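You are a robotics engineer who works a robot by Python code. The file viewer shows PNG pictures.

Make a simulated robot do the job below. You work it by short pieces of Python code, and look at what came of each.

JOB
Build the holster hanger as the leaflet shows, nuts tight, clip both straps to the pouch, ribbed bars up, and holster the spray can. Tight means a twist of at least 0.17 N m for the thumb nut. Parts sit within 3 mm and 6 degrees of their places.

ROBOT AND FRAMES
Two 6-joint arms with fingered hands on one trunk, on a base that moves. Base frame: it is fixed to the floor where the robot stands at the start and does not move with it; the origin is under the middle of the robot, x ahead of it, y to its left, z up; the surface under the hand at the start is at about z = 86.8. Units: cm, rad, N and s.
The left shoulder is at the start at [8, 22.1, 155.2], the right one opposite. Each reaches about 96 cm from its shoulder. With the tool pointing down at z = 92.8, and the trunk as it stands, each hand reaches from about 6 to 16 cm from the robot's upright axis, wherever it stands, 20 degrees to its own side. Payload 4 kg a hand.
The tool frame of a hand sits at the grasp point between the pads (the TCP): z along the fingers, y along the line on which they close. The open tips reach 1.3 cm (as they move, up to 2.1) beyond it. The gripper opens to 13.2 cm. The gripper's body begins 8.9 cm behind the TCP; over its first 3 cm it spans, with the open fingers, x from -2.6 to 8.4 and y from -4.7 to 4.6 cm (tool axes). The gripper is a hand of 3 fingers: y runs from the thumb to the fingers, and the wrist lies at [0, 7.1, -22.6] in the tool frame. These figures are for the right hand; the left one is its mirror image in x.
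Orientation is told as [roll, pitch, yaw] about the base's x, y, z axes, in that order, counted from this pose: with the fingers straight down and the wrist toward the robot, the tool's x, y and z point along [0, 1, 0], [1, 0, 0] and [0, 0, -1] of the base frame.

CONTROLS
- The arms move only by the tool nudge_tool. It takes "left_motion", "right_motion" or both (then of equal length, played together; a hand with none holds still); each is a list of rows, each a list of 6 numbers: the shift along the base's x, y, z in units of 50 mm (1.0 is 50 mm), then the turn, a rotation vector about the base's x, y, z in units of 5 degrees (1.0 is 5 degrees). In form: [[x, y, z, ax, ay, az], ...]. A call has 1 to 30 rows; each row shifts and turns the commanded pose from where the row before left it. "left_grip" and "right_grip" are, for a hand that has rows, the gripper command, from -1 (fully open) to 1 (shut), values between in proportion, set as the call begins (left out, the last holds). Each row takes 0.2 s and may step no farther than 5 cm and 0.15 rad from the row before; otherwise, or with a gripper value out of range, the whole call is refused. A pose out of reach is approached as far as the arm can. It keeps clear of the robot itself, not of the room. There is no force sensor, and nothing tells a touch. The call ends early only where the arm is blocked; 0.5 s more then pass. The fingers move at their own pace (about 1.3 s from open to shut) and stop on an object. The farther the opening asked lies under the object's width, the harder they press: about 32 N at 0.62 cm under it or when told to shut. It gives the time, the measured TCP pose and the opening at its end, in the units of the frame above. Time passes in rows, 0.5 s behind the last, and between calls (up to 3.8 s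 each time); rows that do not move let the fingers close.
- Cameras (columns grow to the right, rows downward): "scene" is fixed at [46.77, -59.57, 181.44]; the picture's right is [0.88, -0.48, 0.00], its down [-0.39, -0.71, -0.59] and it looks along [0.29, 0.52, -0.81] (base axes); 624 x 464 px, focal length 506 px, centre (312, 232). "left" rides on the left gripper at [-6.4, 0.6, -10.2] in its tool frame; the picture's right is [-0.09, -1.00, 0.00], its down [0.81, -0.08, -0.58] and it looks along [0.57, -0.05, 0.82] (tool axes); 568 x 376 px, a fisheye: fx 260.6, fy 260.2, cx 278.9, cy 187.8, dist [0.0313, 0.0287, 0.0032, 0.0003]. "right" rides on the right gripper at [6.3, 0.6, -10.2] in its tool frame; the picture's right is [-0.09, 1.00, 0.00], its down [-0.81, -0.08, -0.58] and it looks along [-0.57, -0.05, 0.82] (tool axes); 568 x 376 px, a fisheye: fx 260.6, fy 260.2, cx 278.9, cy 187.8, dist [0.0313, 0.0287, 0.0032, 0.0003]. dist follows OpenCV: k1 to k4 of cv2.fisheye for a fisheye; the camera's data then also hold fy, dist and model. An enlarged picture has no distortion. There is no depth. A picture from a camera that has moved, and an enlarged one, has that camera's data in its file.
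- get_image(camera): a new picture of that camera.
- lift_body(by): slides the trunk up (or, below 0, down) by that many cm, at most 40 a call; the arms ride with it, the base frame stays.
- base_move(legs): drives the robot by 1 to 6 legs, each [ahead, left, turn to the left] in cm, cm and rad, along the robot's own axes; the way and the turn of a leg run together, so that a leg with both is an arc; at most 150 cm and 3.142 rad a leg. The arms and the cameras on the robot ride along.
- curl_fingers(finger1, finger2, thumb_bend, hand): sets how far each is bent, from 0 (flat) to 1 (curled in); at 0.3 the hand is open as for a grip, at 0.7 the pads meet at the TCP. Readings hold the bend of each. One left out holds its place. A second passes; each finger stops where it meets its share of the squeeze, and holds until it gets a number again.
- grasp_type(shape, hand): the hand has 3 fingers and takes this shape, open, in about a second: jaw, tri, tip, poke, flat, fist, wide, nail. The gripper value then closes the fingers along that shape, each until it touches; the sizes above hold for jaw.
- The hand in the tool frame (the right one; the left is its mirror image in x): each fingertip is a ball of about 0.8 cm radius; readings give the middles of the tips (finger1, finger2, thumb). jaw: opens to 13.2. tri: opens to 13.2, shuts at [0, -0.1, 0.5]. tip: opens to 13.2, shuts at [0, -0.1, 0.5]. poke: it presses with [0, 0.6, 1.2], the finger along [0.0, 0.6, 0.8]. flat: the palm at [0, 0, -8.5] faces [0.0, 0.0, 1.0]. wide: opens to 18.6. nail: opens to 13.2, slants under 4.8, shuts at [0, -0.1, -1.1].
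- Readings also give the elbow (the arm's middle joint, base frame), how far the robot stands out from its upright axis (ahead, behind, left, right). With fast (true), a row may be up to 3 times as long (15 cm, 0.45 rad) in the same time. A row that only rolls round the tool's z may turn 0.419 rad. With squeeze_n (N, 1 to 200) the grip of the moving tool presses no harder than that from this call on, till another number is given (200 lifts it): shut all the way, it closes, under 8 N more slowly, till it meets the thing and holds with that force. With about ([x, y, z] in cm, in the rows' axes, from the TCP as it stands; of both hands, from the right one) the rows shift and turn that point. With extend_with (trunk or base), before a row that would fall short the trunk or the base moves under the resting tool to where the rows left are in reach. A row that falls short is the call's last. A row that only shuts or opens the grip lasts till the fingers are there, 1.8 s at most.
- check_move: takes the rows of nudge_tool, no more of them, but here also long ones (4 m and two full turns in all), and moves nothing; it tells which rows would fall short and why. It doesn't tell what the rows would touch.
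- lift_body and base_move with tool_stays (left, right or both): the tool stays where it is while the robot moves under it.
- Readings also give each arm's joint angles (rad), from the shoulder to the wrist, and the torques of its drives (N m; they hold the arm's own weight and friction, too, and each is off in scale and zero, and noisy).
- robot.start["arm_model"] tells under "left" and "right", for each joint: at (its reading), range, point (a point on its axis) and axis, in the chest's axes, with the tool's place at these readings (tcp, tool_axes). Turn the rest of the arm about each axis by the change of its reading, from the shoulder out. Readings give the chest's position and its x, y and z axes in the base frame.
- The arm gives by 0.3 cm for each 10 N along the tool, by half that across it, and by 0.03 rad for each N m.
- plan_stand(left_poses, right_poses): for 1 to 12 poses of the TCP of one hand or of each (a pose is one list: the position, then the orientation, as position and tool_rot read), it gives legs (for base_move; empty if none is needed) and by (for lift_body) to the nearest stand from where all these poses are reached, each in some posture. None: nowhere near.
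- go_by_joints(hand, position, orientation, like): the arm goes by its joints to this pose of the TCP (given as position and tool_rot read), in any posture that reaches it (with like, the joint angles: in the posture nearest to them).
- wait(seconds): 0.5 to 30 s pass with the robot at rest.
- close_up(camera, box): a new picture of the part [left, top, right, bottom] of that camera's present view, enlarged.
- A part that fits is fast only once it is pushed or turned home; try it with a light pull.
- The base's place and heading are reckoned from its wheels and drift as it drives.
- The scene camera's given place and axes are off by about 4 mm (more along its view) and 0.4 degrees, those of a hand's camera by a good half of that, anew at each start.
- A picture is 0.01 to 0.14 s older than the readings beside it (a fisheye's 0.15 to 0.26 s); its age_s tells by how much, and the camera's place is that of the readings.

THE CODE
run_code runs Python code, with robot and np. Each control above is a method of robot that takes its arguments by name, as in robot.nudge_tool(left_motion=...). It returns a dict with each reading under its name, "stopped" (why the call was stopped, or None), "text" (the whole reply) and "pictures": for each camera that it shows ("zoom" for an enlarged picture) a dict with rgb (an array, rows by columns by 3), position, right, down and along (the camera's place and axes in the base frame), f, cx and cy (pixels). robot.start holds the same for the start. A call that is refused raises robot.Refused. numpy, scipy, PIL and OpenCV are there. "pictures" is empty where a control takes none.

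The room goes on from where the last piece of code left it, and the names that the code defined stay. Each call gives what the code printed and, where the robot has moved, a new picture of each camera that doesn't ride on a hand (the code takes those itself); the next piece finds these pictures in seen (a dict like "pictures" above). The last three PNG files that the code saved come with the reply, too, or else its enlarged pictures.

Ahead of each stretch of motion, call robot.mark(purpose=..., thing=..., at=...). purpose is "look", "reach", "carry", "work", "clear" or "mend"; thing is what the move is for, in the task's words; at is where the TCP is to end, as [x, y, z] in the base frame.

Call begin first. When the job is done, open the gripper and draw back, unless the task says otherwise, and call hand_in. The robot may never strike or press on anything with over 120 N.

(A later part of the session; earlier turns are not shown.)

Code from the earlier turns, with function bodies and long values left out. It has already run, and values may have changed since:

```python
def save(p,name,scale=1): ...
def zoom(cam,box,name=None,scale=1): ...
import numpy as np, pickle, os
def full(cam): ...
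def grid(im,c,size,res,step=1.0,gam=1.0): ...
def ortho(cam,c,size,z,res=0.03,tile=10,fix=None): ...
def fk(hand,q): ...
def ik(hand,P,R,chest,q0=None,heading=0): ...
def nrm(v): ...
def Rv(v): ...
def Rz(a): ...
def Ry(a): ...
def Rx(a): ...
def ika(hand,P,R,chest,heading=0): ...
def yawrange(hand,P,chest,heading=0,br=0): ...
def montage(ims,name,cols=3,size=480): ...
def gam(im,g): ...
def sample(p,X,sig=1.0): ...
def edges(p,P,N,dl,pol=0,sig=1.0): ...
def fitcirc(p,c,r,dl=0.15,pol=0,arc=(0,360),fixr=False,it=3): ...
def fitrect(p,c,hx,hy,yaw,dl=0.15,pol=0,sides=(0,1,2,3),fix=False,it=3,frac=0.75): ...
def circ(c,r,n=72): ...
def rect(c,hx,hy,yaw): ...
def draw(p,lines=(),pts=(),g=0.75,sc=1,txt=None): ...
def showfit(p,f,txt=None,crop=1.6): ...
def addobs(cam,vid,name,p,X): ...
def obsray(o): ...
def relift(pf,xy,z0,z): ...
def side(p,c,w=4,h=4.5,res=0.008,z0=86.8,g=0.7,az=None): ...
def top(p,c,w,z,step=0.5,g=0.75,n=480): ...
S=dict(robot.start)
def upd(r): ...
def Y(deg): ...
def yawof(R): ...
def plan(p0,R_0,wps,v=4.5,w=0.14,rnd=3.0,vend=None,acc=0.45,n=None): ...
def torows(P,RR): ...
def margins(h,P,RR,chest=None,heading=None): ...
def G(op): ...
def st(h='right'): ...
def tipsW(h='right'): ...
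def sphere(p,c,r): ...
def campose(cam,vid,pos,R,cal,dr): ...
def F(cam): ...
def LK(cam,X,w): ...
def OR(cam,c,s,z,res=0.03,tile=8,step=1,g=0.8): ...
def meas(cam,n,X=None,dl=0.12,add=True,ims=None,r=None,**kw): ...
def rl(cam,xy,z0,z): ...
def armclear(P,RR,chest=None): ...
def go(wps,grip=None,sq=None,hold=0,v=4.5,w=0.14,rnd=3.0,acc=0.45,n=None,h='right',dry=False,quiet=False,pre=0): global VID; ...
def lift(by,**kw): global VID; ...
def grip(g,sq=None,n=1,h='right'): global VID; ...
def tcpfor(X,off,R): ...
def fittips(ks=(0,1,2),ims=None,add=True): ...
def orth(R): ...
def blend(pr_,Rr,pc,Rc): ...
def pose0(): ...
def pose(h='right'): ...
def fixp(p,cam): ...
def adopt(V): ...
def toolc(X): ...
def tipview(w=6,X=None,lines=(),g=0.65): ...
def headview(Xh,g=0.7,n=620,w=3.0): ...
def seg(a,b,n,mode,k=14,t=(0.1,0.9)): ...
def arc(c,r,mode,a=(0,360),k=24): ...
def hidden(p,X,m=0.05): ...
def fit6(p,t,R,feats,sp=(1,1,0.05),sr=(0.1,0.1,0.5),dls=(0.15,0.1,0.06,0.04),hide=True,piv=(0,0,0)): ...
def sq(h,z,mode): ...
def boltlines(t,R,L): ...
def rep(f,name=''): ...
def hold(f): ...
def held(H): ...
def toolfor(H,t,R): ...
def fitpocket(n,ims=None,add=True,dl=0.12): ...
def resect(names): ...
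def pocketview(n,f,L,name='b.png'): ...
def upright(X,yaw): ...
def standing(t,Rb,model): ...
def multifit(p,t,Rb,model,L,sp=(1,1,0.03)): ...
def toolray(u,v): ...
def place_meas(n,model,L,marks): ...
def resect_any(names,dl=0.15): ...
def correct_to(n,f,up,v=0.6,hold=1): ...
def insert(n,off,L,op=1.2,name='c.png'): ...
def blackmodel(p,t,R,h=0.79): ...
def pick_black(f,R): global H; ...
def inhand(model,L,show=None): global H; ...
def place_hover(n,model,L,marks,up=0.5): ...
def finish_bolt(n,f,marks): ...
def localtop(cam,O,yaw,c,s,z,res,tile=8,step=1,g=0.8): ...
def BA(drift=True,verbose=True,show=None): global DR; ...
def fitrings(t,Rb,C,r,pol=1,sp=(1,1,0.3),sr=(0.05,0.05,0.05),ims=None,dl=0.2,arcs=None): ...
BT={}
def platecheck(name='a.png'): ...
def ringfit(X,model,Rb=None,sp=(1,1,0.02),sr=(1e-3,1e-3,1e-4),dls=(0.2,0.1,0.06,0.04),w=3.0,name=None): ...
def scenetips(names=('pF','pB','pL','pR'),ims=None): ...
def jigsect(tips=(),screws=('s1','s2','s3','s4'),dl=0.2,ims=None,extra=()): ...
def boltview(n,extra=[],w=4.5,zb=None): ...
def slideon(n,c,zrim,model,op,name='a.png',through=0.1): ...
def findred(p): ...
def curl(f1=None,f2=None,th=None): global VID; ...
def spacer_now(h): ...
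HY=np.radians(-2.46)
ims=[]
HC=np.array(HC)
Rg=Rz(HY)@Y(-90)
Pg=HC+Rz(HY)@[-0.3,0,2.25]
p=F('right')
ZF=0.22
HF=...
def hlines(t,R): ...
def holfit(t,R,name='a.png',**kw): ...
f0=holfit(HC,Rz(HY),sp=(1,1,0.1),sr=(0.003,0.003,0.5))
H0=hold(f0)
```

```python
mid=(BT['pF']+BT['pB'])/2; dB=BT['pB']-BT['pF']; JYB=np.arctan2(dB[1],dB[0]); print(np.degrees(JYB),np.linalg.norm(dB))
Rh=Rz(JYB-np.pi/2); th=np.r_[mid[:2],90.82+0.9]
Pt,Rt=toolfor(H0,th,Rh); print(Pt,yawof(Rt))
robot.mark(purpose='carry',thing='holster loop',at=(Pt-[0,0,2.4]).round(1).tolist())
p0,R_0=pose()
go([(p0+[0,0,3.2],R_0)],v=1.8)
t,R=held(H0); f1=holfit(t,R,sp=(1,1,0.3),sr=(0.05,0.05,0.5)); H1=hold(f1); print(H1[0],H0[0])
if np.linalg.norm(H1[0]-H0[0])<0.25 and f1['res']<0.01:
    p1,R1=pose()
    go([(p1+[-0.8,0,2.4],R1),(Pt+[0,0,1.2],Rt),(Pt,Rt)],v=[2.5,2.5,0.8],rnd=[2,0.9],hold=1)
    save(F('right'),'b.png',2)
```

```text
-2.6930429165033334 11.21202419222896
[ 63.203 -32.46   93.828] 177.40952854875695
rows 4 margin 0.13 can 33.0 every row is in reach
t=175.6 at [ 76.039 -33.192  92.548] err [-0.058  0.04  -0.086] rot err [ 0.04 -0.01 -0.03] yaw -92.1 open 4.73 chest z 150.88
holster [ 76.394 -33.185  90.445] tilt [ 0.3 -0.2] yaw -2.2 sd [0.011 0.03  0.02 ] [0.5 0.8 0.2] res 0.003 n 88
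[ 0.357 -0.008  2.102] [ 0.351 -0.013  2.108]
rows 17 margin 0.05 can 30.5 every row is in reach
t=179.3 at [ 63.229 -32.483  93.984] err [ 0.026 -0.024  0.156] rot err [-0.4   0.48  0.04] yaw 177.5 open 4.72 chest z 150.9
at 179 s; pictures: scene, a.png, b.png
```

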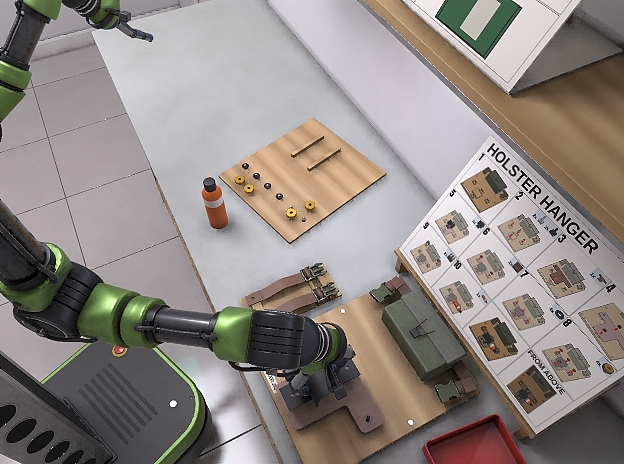

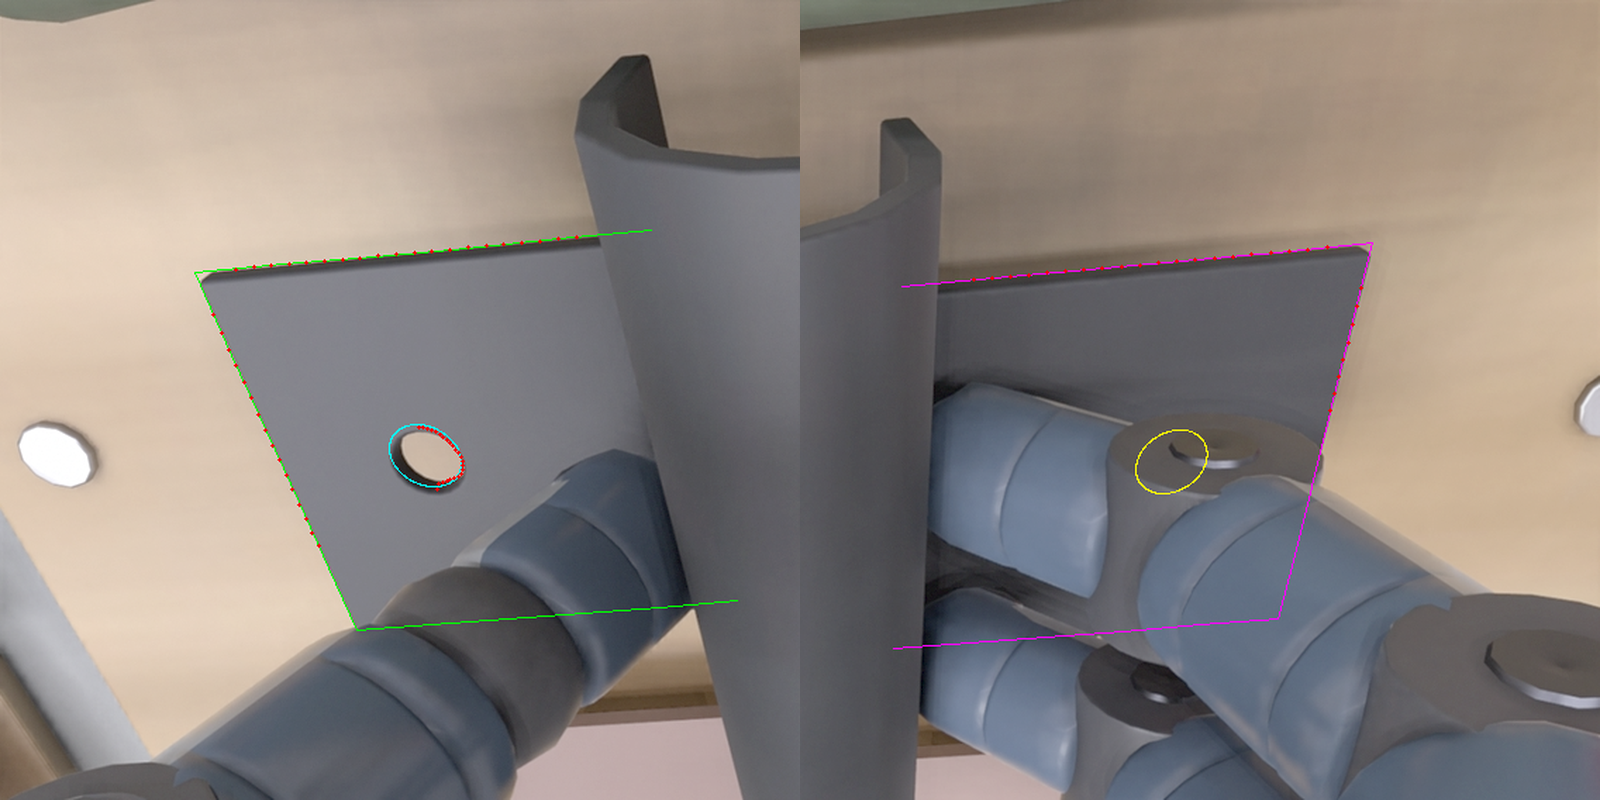

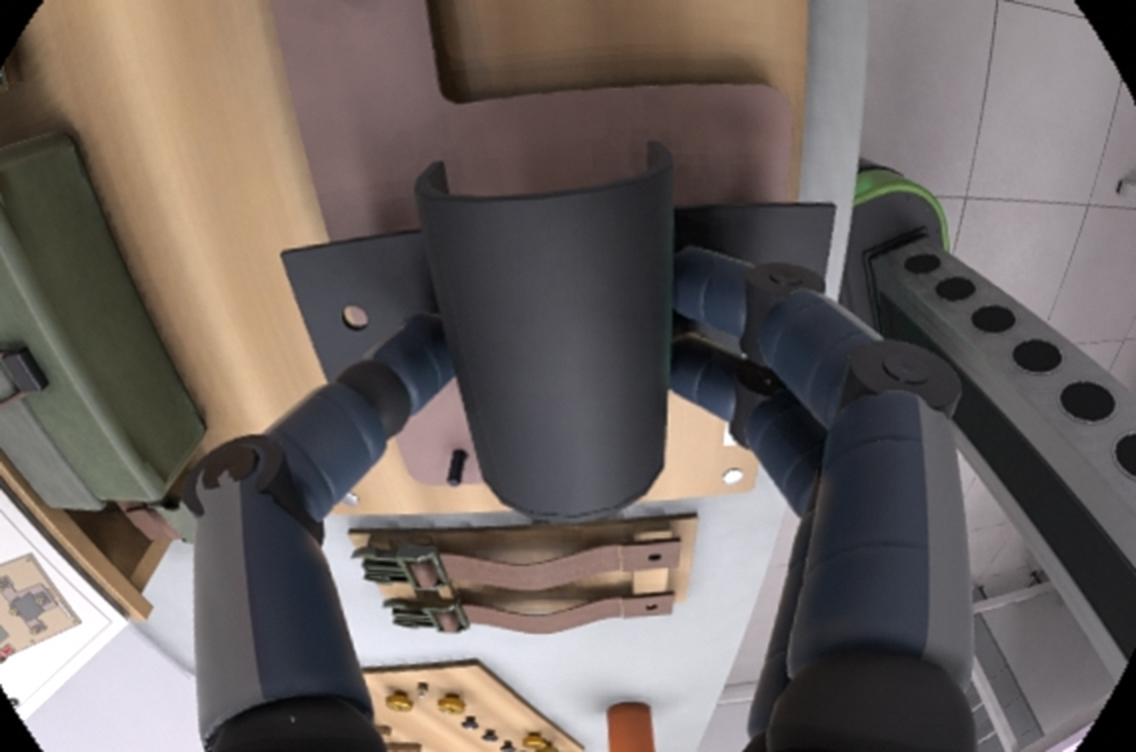

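```python
ims=[]; jigsect(tips=('pL','pR'),ims=ims)
t,R=held(H1); print(t,R@[0,5.6,0]+t-BT['pB'],R@[0,-5.6,0]+t-BT['pF'])
p=LK('scene',t+[0,0,-0.5],17); i1=draw(p,hlines(t,R)+[circ(BT['pF'],0.2),circ(BT['pB'],0.2)],g=0.6,sc=2); i1.save('a.png')
p=LK('right',t+R@[0,5.6,0.1],2.2); i2=draw(p,hlines(t,R)+[circ(BT['pB'],0.2)],g=0.6)
montage([i2]+ims,'b.png',3,500)
```

```text
pL [0.02  0.035] res 0.001
   s1 [ 0.003 -0.013] res 0.005
   s2 [-0.004 -0.002] res 0.007
jigsect [-0.027  0.06   0.135] [ 0.1   0.   -0.02] res [0.016 0.011 0.011]
[ 63.186 -32.791  92.019] [-0.031  0.025  1.177] [-0.019  0.013  1.225]
at 179 s; pictures: a.png, b.png
```

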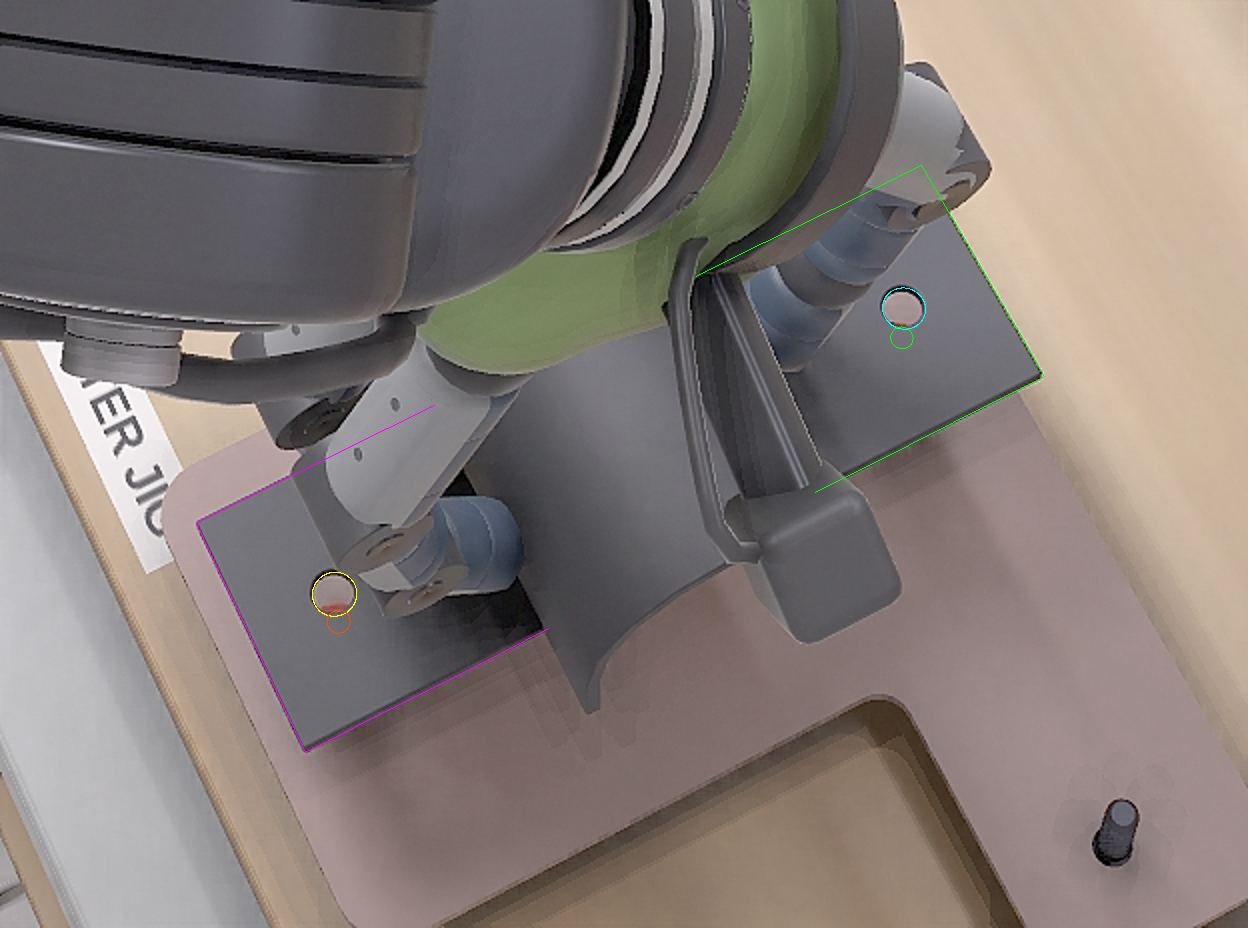

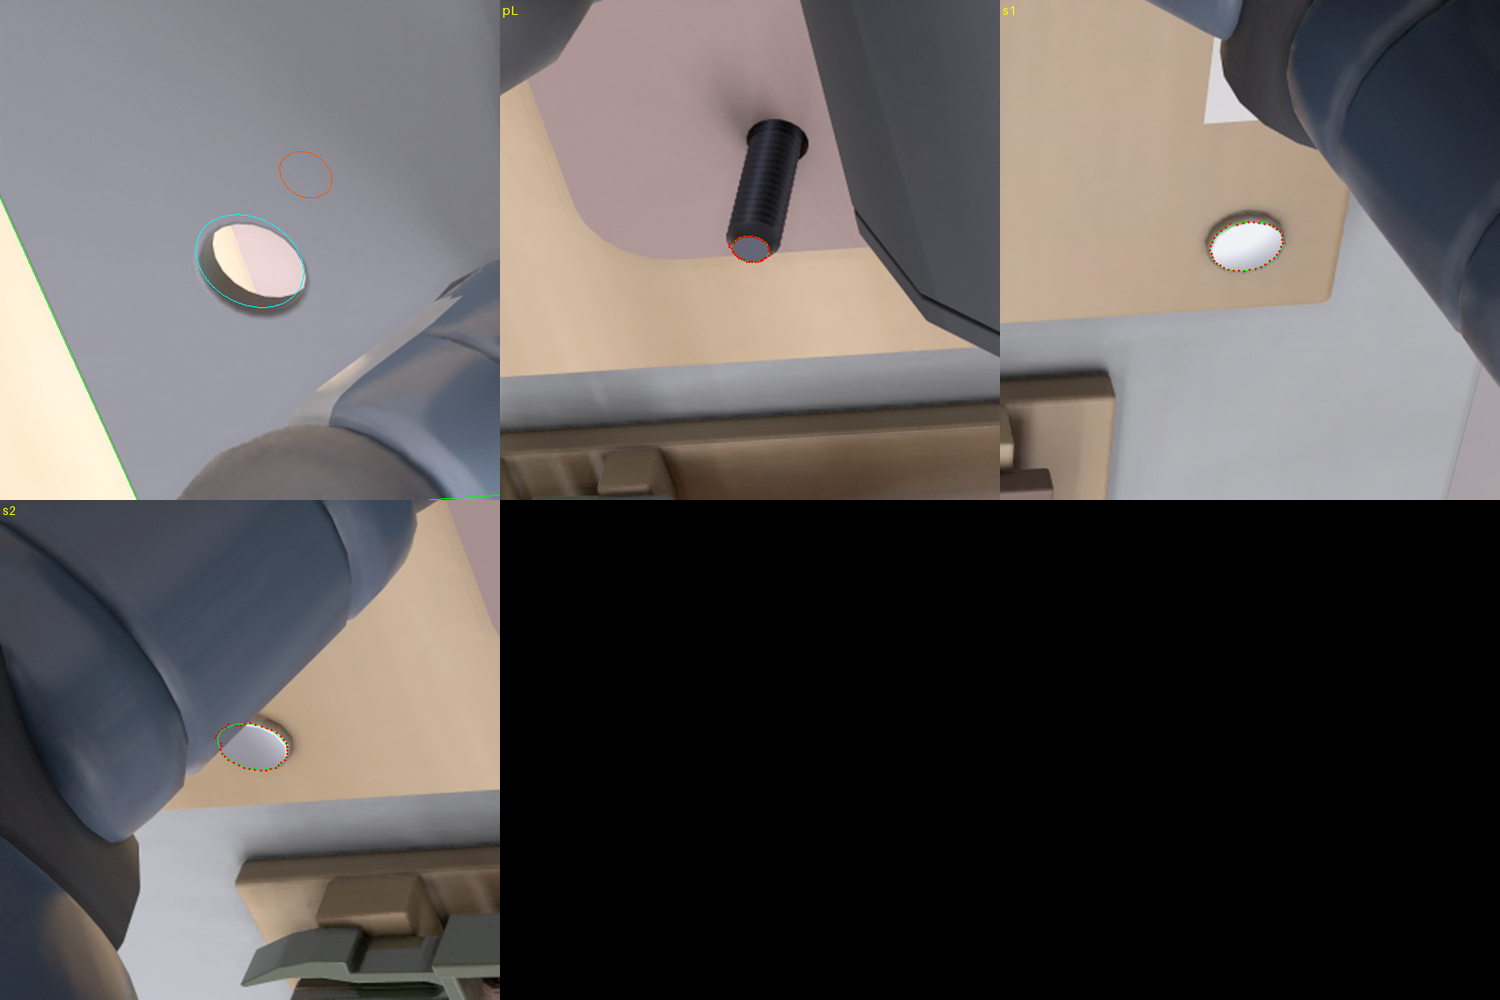

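```python
def holes(t,R,zf=0.25,name='a.png',r=0.365):
    out=[];ims=[]
    for s,n in((1,'pB'),(-1,'pF')):
        X=t+R@[0,5.6*s,zf]; p=LK('scene',X,3)
        g=fit6(p,X,R,[arc([0,0,0],r,0,a=(-100,60),k=20),arc([0,0,-zf],r,0,a=(100,230),k=20)],sp=(0.2,0.2,1e-3),sr=(1e-4,1e-4,1e-4),dls=(0.1,0.06,0.04),hide=False)
        print(n,'scene',g['t']-BT[n],'res %.3f'%g['res']); out.append(g['t'])
        ims.append(draw(p,[circ(g['t'],r),circ(g['t']-[0,0,zf],r),circ(BT[n],0.199)],[g['E']],sc=4,g=0.6).crop([948,628,1548,1228]))
    X=t+R@[0,5.6,zf]; p=LK('right',X,2)
    g=fit6(p,X,R,[arc([0,0,0],r,0,a=(-120,20),k=20),arc([0,0,-zf],r,0,a=(70,190),k=20)],sp=(0.2,0.2,1e-3),sr=(1e-4,1e-4,1e-4),dls=(0.1,0.06,0.04),hide=False)
    print('pB hand',g['t']-BT['pB'],'res %.3f'%g['res'])
    ims.append(draw(p,[circ(g['t'],r),circ(g['t']-[0,0,zf],r),circ(BT['pB'],0.199)],[g['E']],g=0.6))
    montage(ims,name,3,600); return out+[g['t']]
o=holes(t,R)
```

```text
pB scene [-0.035  0.079  1.427] res 0.003
pF scene [-0.026  0.07   1.475] res 0.002
pB hand [-0.04   0.074  1.427] res 0.005
at 179 s; pictures: a.png
```

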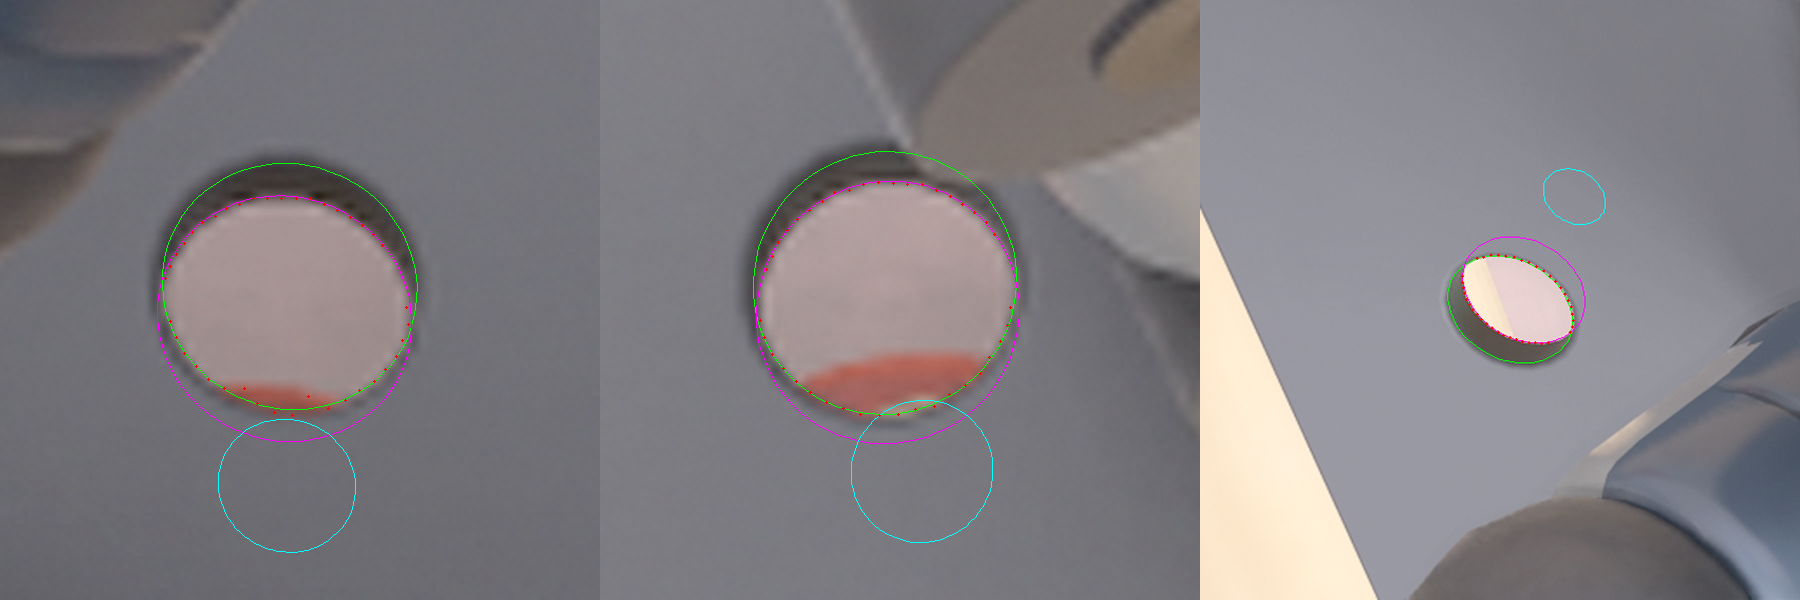

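```python
fH=dict(t=(o[0]+o[1])/2-[0,0,0.25],R=R); H2=hold(fH)
p0,R_0=pose0()[0]
go([(pose()[0]+[0.033,-0.075,-1.0],pose()[1])],v=0.5,hold=1)
jigsect(tips=('pL',),screws=('s1',))
t,R=held(H2); print(t-mid); o=holes(t,R)
```

```text
rows 5 margin 0.58 can 31.0 every row is in reach
t=180.4 at [ 63.215 -32.637  93.131] err [-0.02  -0.139  0.011] rot err [-0.09 -0.07  0.03] yaw 177.5 open 4.72 chest z 150.9
   pL [0.008 0.016] res 0.001
   s1 [-0.002 -0.024] res 0.005
jigsect [0.026 0.063 0.014] [ 0.05  0.05 -0.09] res [0.012 0.016]
[ 0.009 -0.078  0.226]
pB scene [-0.021 -0.103  0.455] res 0.003
pF scene [-0.02  -0.018  0.498] res 0.012
pB hand [-0.002 -0.082  0.455] res 0.005
at 180 s; pictures: scene, a.png
```

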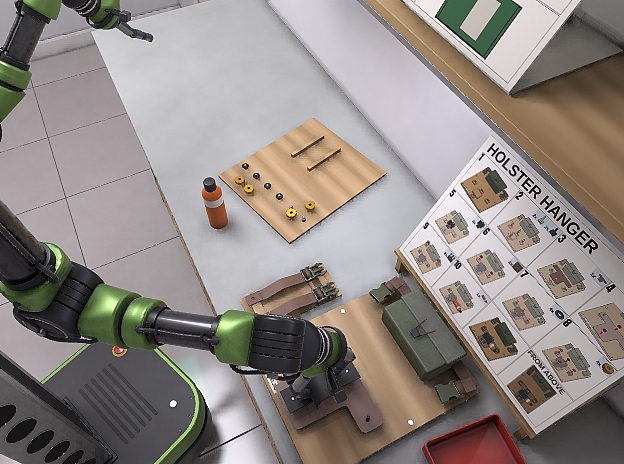

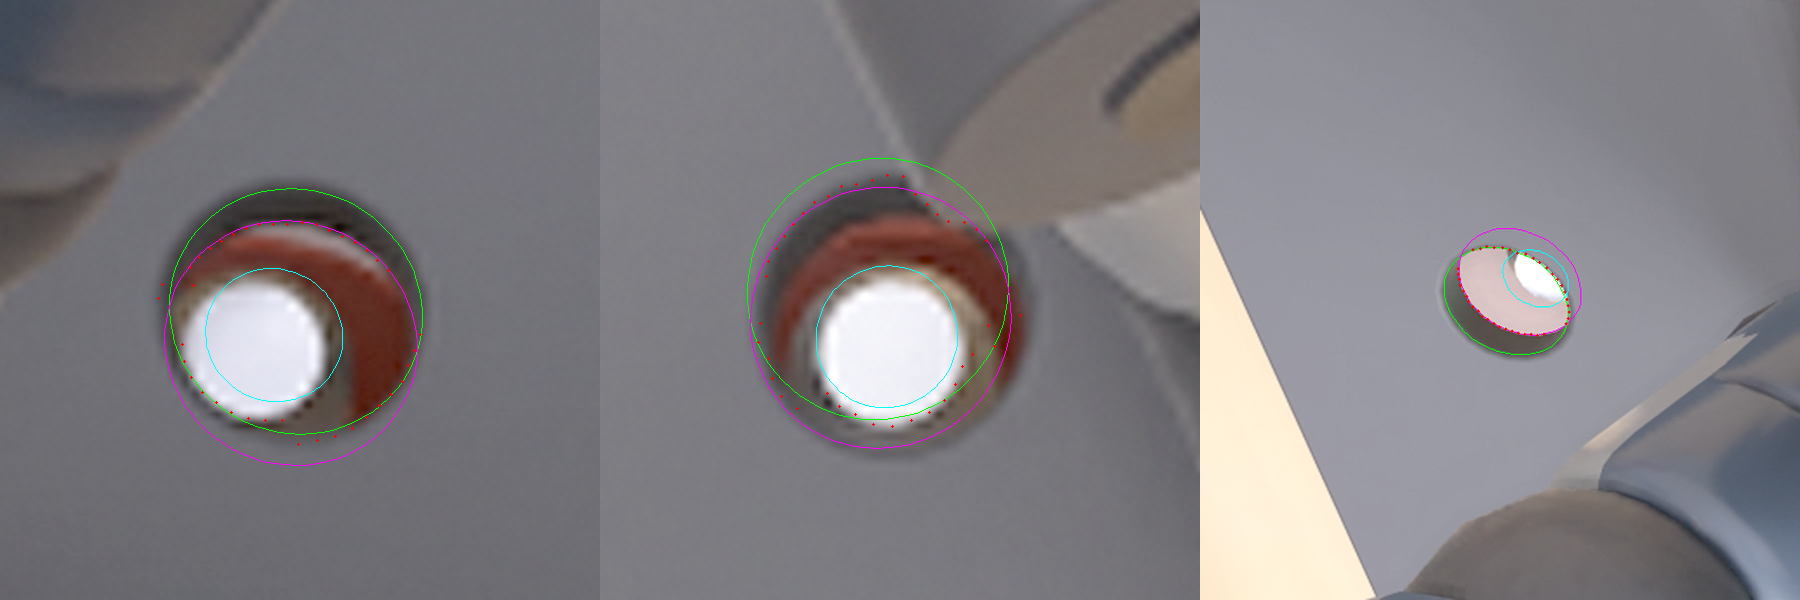

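```python
tq0=np.array(S['right_torques']) if 'right_torques' in S else None
print([k for k in S.keys()])
go([(pose()[0]+[-0.01,0.07,-0.75],pose()[1])],v=0.35,hold=1)
t,R=held(H2); print(t-mid)
ims=[draw(LK('scene',t+R@[0,5.6*s,0.25],3),[circ(t+R@[0,5.6*s,0.25],0.365)],sc=4,g=0.6).crop([848,528,1648,1328]) for s in(1,-1)]
ims.append(draw(LK('right',t+R@[0,5.6,0.25],3),[circ(t+R@[0,5.6,0.25],0.365)],g=0.6)); montage(ims,'a.png',3,600)
```

```text
['stopped', 'text', 'time_s', 'left_position', 'left_tool_rot', 'left_opening', 'left_shape', 'left_bend', 'left_fingertips', 'left_joint angles', 'left_joint torques', 'left_elbow', 'right_position', 'right_tool_rot', 'right_opening', 'right_shape', 'right_bend', 'right_fingertips', 'right_joint angles', 'right_joint torques', 'right_elbow', 'trunk travel left (down, up)', 'robot x, y, heading', 'stands out', 'chest position', 'chest axes', 'pictures', 'arm_model', "left joints allow a turn about the tool's z of", "right joints allow a turn about the tool's z of"]
rows 5 margin 0.6 can 31.0 every row is in reach
t=181.5 at [ 63.238 -32.541  92.289] err [ 0.007 -0.037 -0.105] rot err [-0.02 -0.04  0.09] yaw 177.5 open 4.72 chest z 150.9
[ 0.008 -0.046 -0.629]
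at 182 s; pictures: scene, a.png
```

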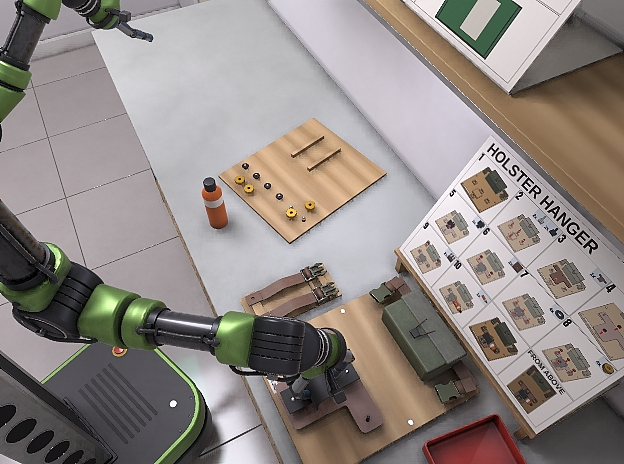

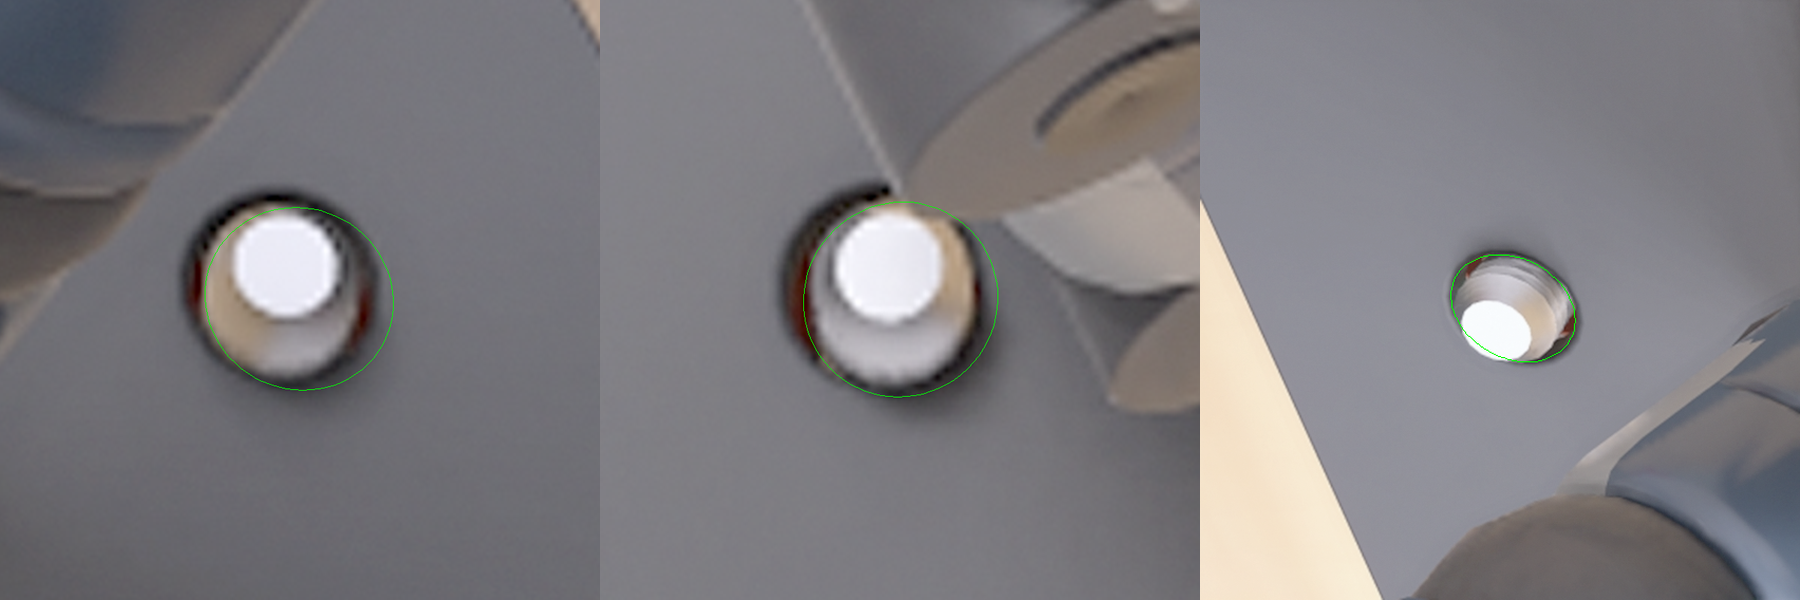

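```python
tq0=np.array(S['right_joint torques'])
go([(pose()[0]+[0,0,-0.83],pose()[1])],v=0.6)
print(np.array(S['right_joint torques'])-tq0)
robot.mark(purpose='clear',thing='holster loop',at=(pose()[0]+[0,0,5]).round(1).tolist())
grip(G(6.0),sq=200,n=1)
t,R=held(H2); print(t)
p=F('right'); draw(p,hlines(t,R),sc=2).save('a.png')
OR('scene',(69,-12.5),(24,14),88.5,res=0.02).save('b.png')
```

```text
rows 3 margin 0.61 can 31.0 every row is in reach
t=182.5 at [ 63.268 -32.502  91.403] err [ 0.03   0.04  -0.056] rot err [-0.06  0.01 -0.02] yaw 177.4 open 4.72 chest z 150.91
[ 0.66  0.02 -0.26 -0.44 -0.04 -0.23  0.11]
t=183.6 [ 63.259 -32.458  91.5  ] rpy [  0.4   -0.11 177.5 ] open 6.0 tips [[1.18, 3.88, 0.49], [-1.2, 3.83, 0.49], [-0.02, -3.84, 0.41]] bend [0.52, 0.52, 0.51] chest [14.59, 10.96, 150.9]
[ 63.24  -32.773  89.4  ]
at 184 s; pictures: scene, a.png, b.png
```

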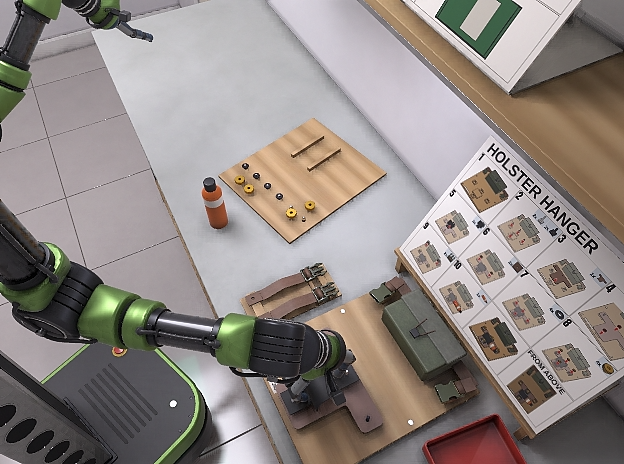

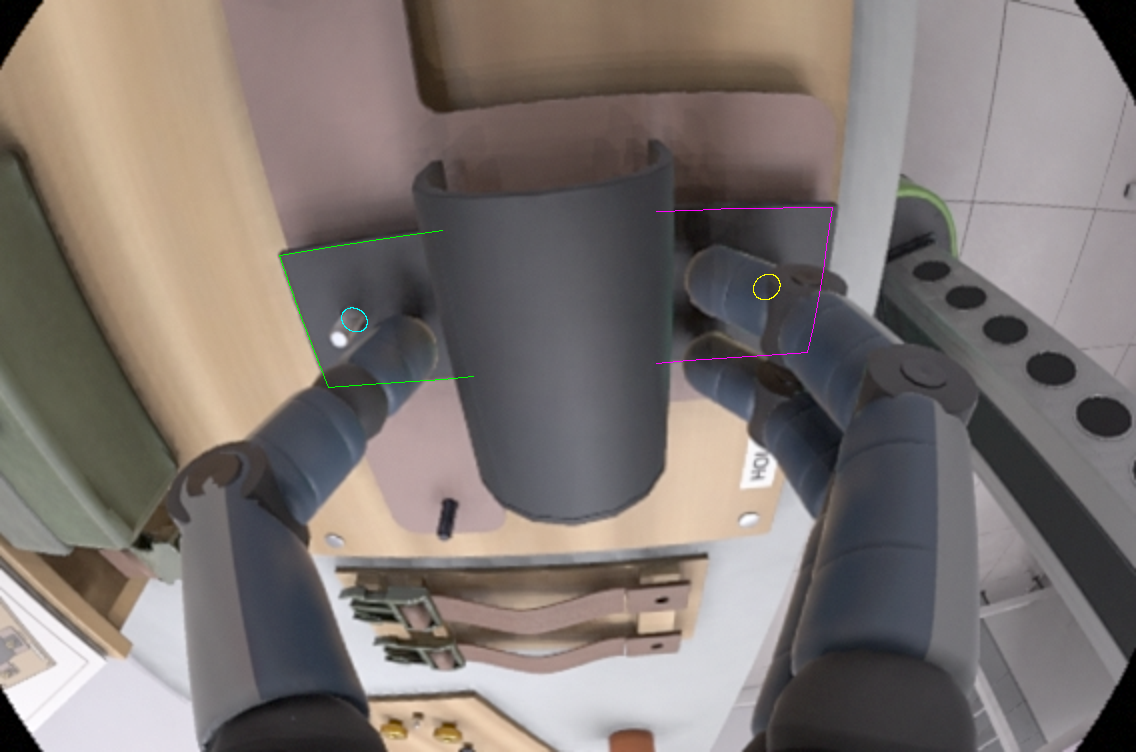

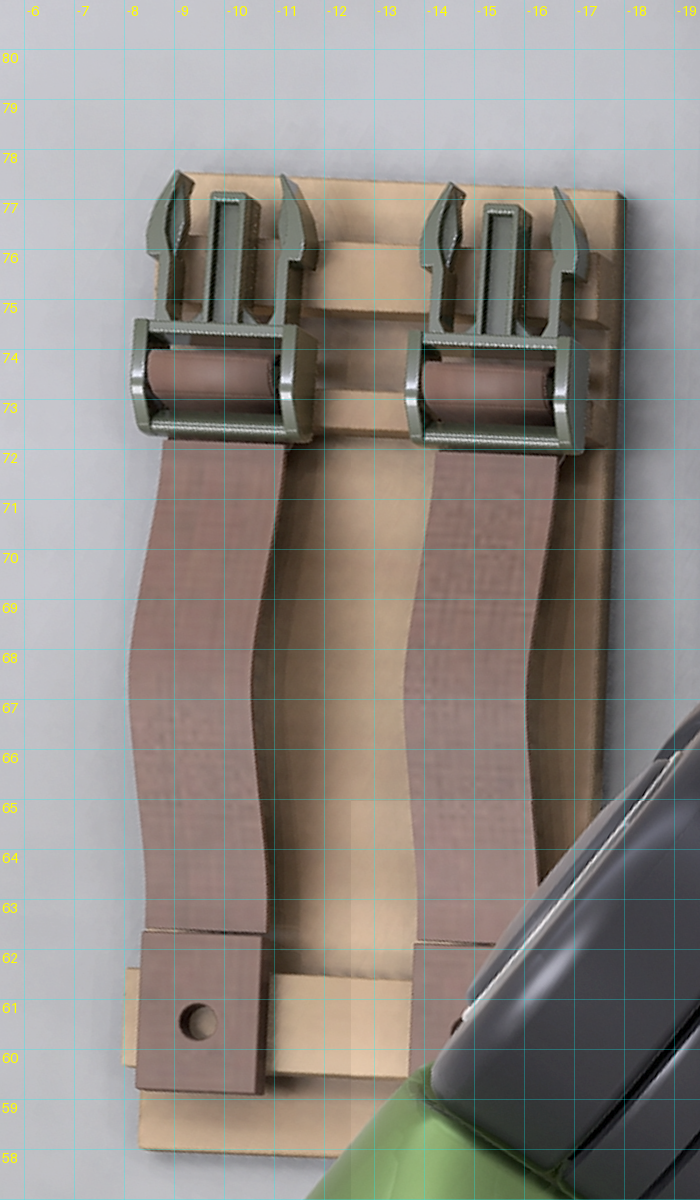

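```python
jigsect(tips=('pL',),screws=('s1','s2'))
ims=[]
for X,w in(([60.5,-12,88.3],9),([67,-12,88.8],12),([74.5,-12.5,88.6],10)):
    ims.append(draw(LK('right',X,w),g=0.7))
montage(ims,'a.png',3,640)
ims=[draw(LK('scene',X,w),g=0.7) for X,w in(([60.5,-11,88.3],7),([74.5,-12.5,88.6],10))]
montage(ims,'b.png',2,900)
```

```text
pL [-0.02  -0.028] res 0.006
   s1 [0.    0.017] res 0.004
   s2 [ 0.04  -0.057] res 0.006
jigsect [ 0.08  -0.013  0.008] [-0.01 -0.04  0.16] res [0.028 0.012 0.018]
at 184 s; pictures: a.png, b.png
```

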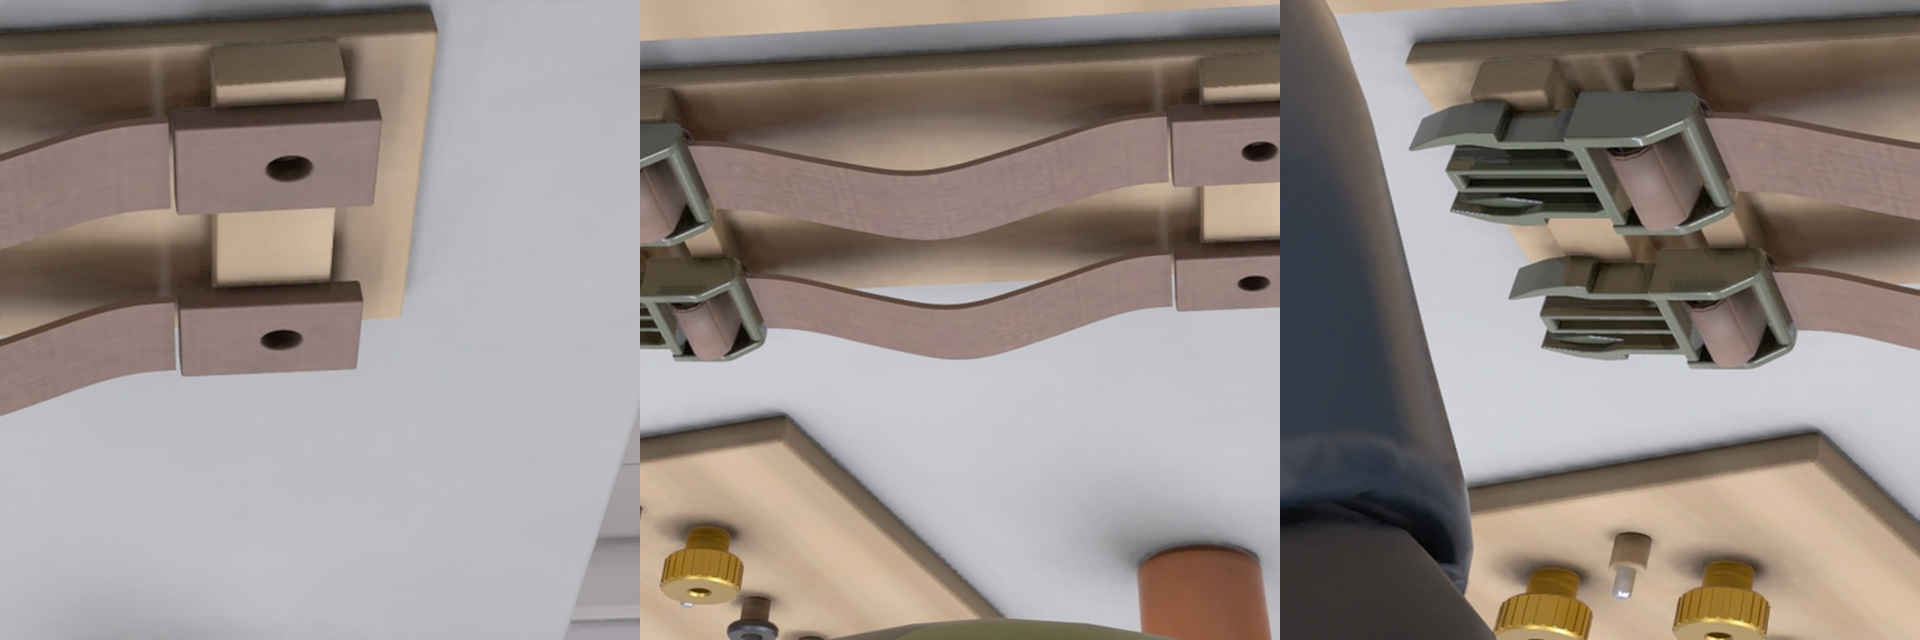

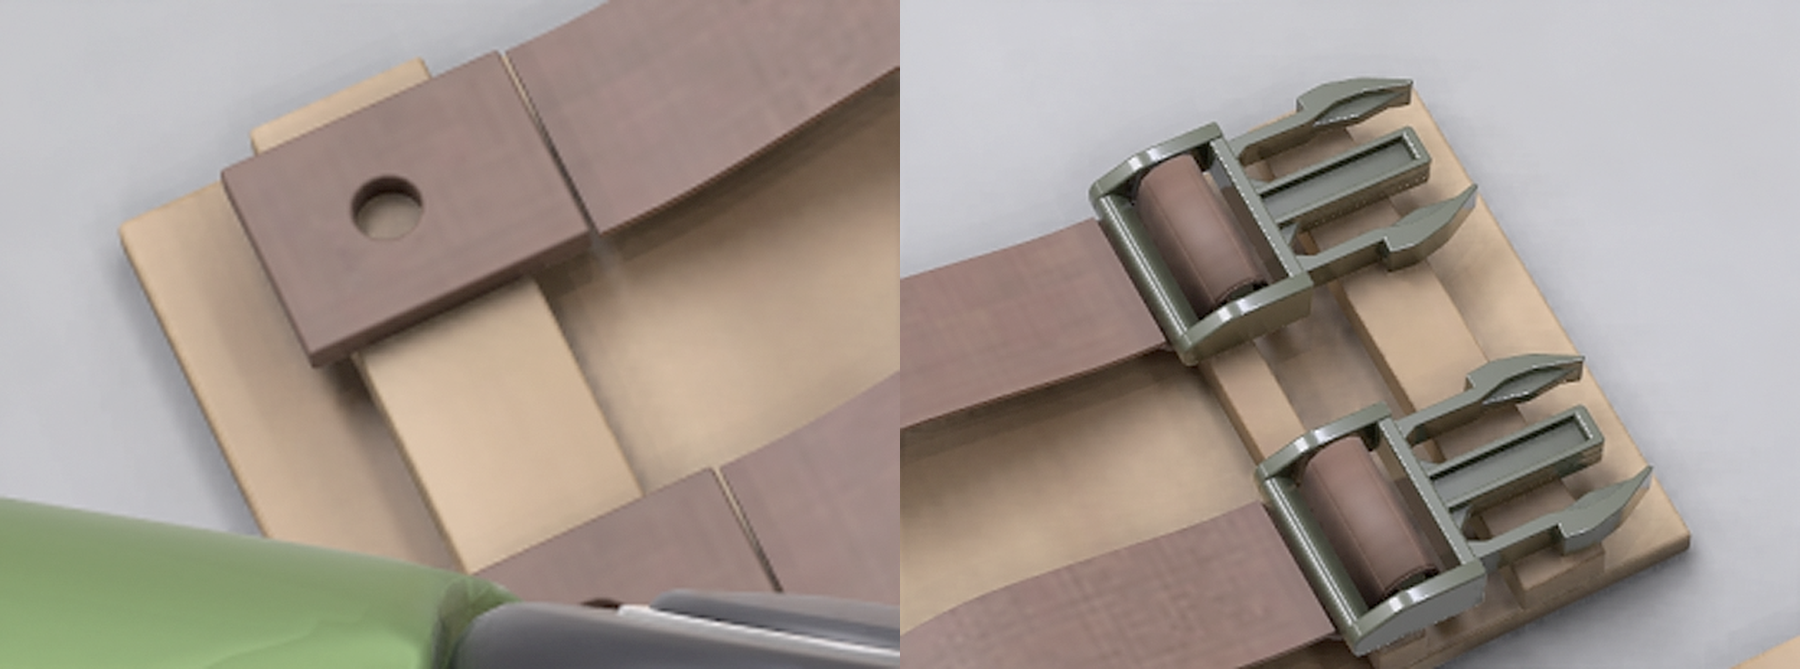

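```python
T=tipsW(); ims=[draw(LK('right',X,4.0),g=0.6) for X in T]
ims+=[draw(LK('scene',T[0],6),g=0.6)]
montage(ims,'a.png',2,700)
import os; print([f for f in os.listdir('.')][:50])
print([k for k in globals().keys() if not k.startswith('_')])
```

```text
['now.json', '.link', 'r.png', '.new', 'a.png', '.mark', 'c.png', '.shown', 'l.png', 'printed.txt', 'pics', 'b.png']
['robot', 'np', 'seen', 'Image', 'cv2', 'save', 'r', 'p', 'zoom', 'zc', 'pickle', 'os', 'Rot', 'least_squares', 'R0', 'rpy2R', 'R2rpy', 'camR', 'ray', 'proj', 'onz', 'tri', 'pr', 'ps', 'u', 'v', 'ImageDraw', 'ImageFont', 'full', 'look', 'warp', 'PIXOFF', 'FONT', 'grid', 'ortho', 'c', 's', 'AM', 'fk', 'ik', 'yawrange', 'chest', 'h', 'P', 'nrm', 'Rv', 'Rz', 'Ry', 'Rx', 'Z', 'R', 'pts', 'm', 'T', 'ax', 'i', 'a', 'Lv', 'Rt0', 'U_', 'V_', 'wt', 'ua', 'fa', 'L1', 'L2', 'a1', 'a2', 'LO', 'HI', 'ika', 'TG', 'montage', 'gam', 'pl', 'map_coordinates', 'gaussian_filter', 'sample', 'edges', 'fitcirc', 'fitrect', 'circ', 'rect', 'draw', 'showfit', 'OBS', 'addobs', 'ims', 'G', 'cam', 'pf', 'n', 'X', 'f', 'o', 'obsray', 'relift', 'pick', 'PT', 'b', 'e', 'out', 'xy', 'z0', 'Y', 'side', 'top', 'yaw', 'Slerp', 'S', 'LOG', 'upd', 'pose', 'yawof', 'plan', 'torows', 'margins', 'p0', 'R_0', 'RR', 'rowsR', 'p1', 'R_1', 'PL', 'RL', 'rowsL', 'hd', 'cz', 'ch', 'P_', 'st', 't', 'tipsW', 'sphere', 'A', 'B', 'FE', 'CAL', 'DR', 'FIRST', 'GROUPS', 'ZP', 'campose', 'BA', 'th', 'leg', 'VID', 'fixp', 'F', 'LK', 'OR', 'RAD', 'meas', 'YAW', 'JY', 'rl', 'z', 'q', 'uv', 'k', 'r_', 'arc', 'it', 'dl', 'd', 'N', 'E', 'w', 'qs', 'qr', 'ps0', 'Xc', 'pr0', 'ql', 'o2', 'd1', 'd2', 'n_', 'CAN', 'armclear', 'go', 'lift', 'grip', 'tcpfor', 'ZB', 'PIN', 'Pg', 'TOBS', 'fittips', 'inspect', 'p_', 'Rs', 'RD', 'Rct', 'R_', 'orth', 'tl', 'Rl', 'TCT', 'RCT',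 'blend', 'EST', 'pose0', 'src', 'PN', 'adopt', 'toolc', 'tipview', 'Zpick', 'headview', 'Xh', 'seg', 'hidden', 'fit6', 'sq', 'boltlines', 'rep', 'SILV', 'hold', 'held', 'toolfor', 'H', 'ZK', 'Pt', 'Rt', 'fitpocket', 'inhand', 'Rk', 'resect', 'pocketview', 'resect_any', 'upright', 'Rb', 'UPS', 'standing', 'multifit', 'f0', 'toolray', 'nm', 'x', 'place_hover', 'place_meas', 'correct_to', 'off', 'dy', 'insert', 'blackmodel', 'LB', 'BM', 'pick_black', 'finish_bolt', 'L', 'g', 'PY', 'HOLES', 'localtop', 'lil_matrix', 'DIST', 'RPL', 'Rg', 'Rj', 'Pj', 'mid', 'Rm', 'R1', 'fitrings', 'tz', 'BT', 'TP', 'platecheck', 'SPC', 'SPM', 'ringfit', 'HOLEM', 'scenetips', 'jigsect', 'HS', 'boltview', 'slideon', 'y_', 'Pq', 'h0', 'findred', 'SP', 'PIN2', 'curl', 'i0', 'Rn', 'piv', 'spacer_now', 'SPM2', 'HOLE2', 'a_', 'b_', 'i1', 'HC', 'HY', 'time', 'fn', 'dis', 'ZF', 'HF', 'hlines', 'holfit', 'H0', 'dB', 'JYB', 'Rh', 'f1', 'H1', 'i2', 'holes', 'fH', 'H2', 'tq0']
at 184 s; pictures: a.png
```

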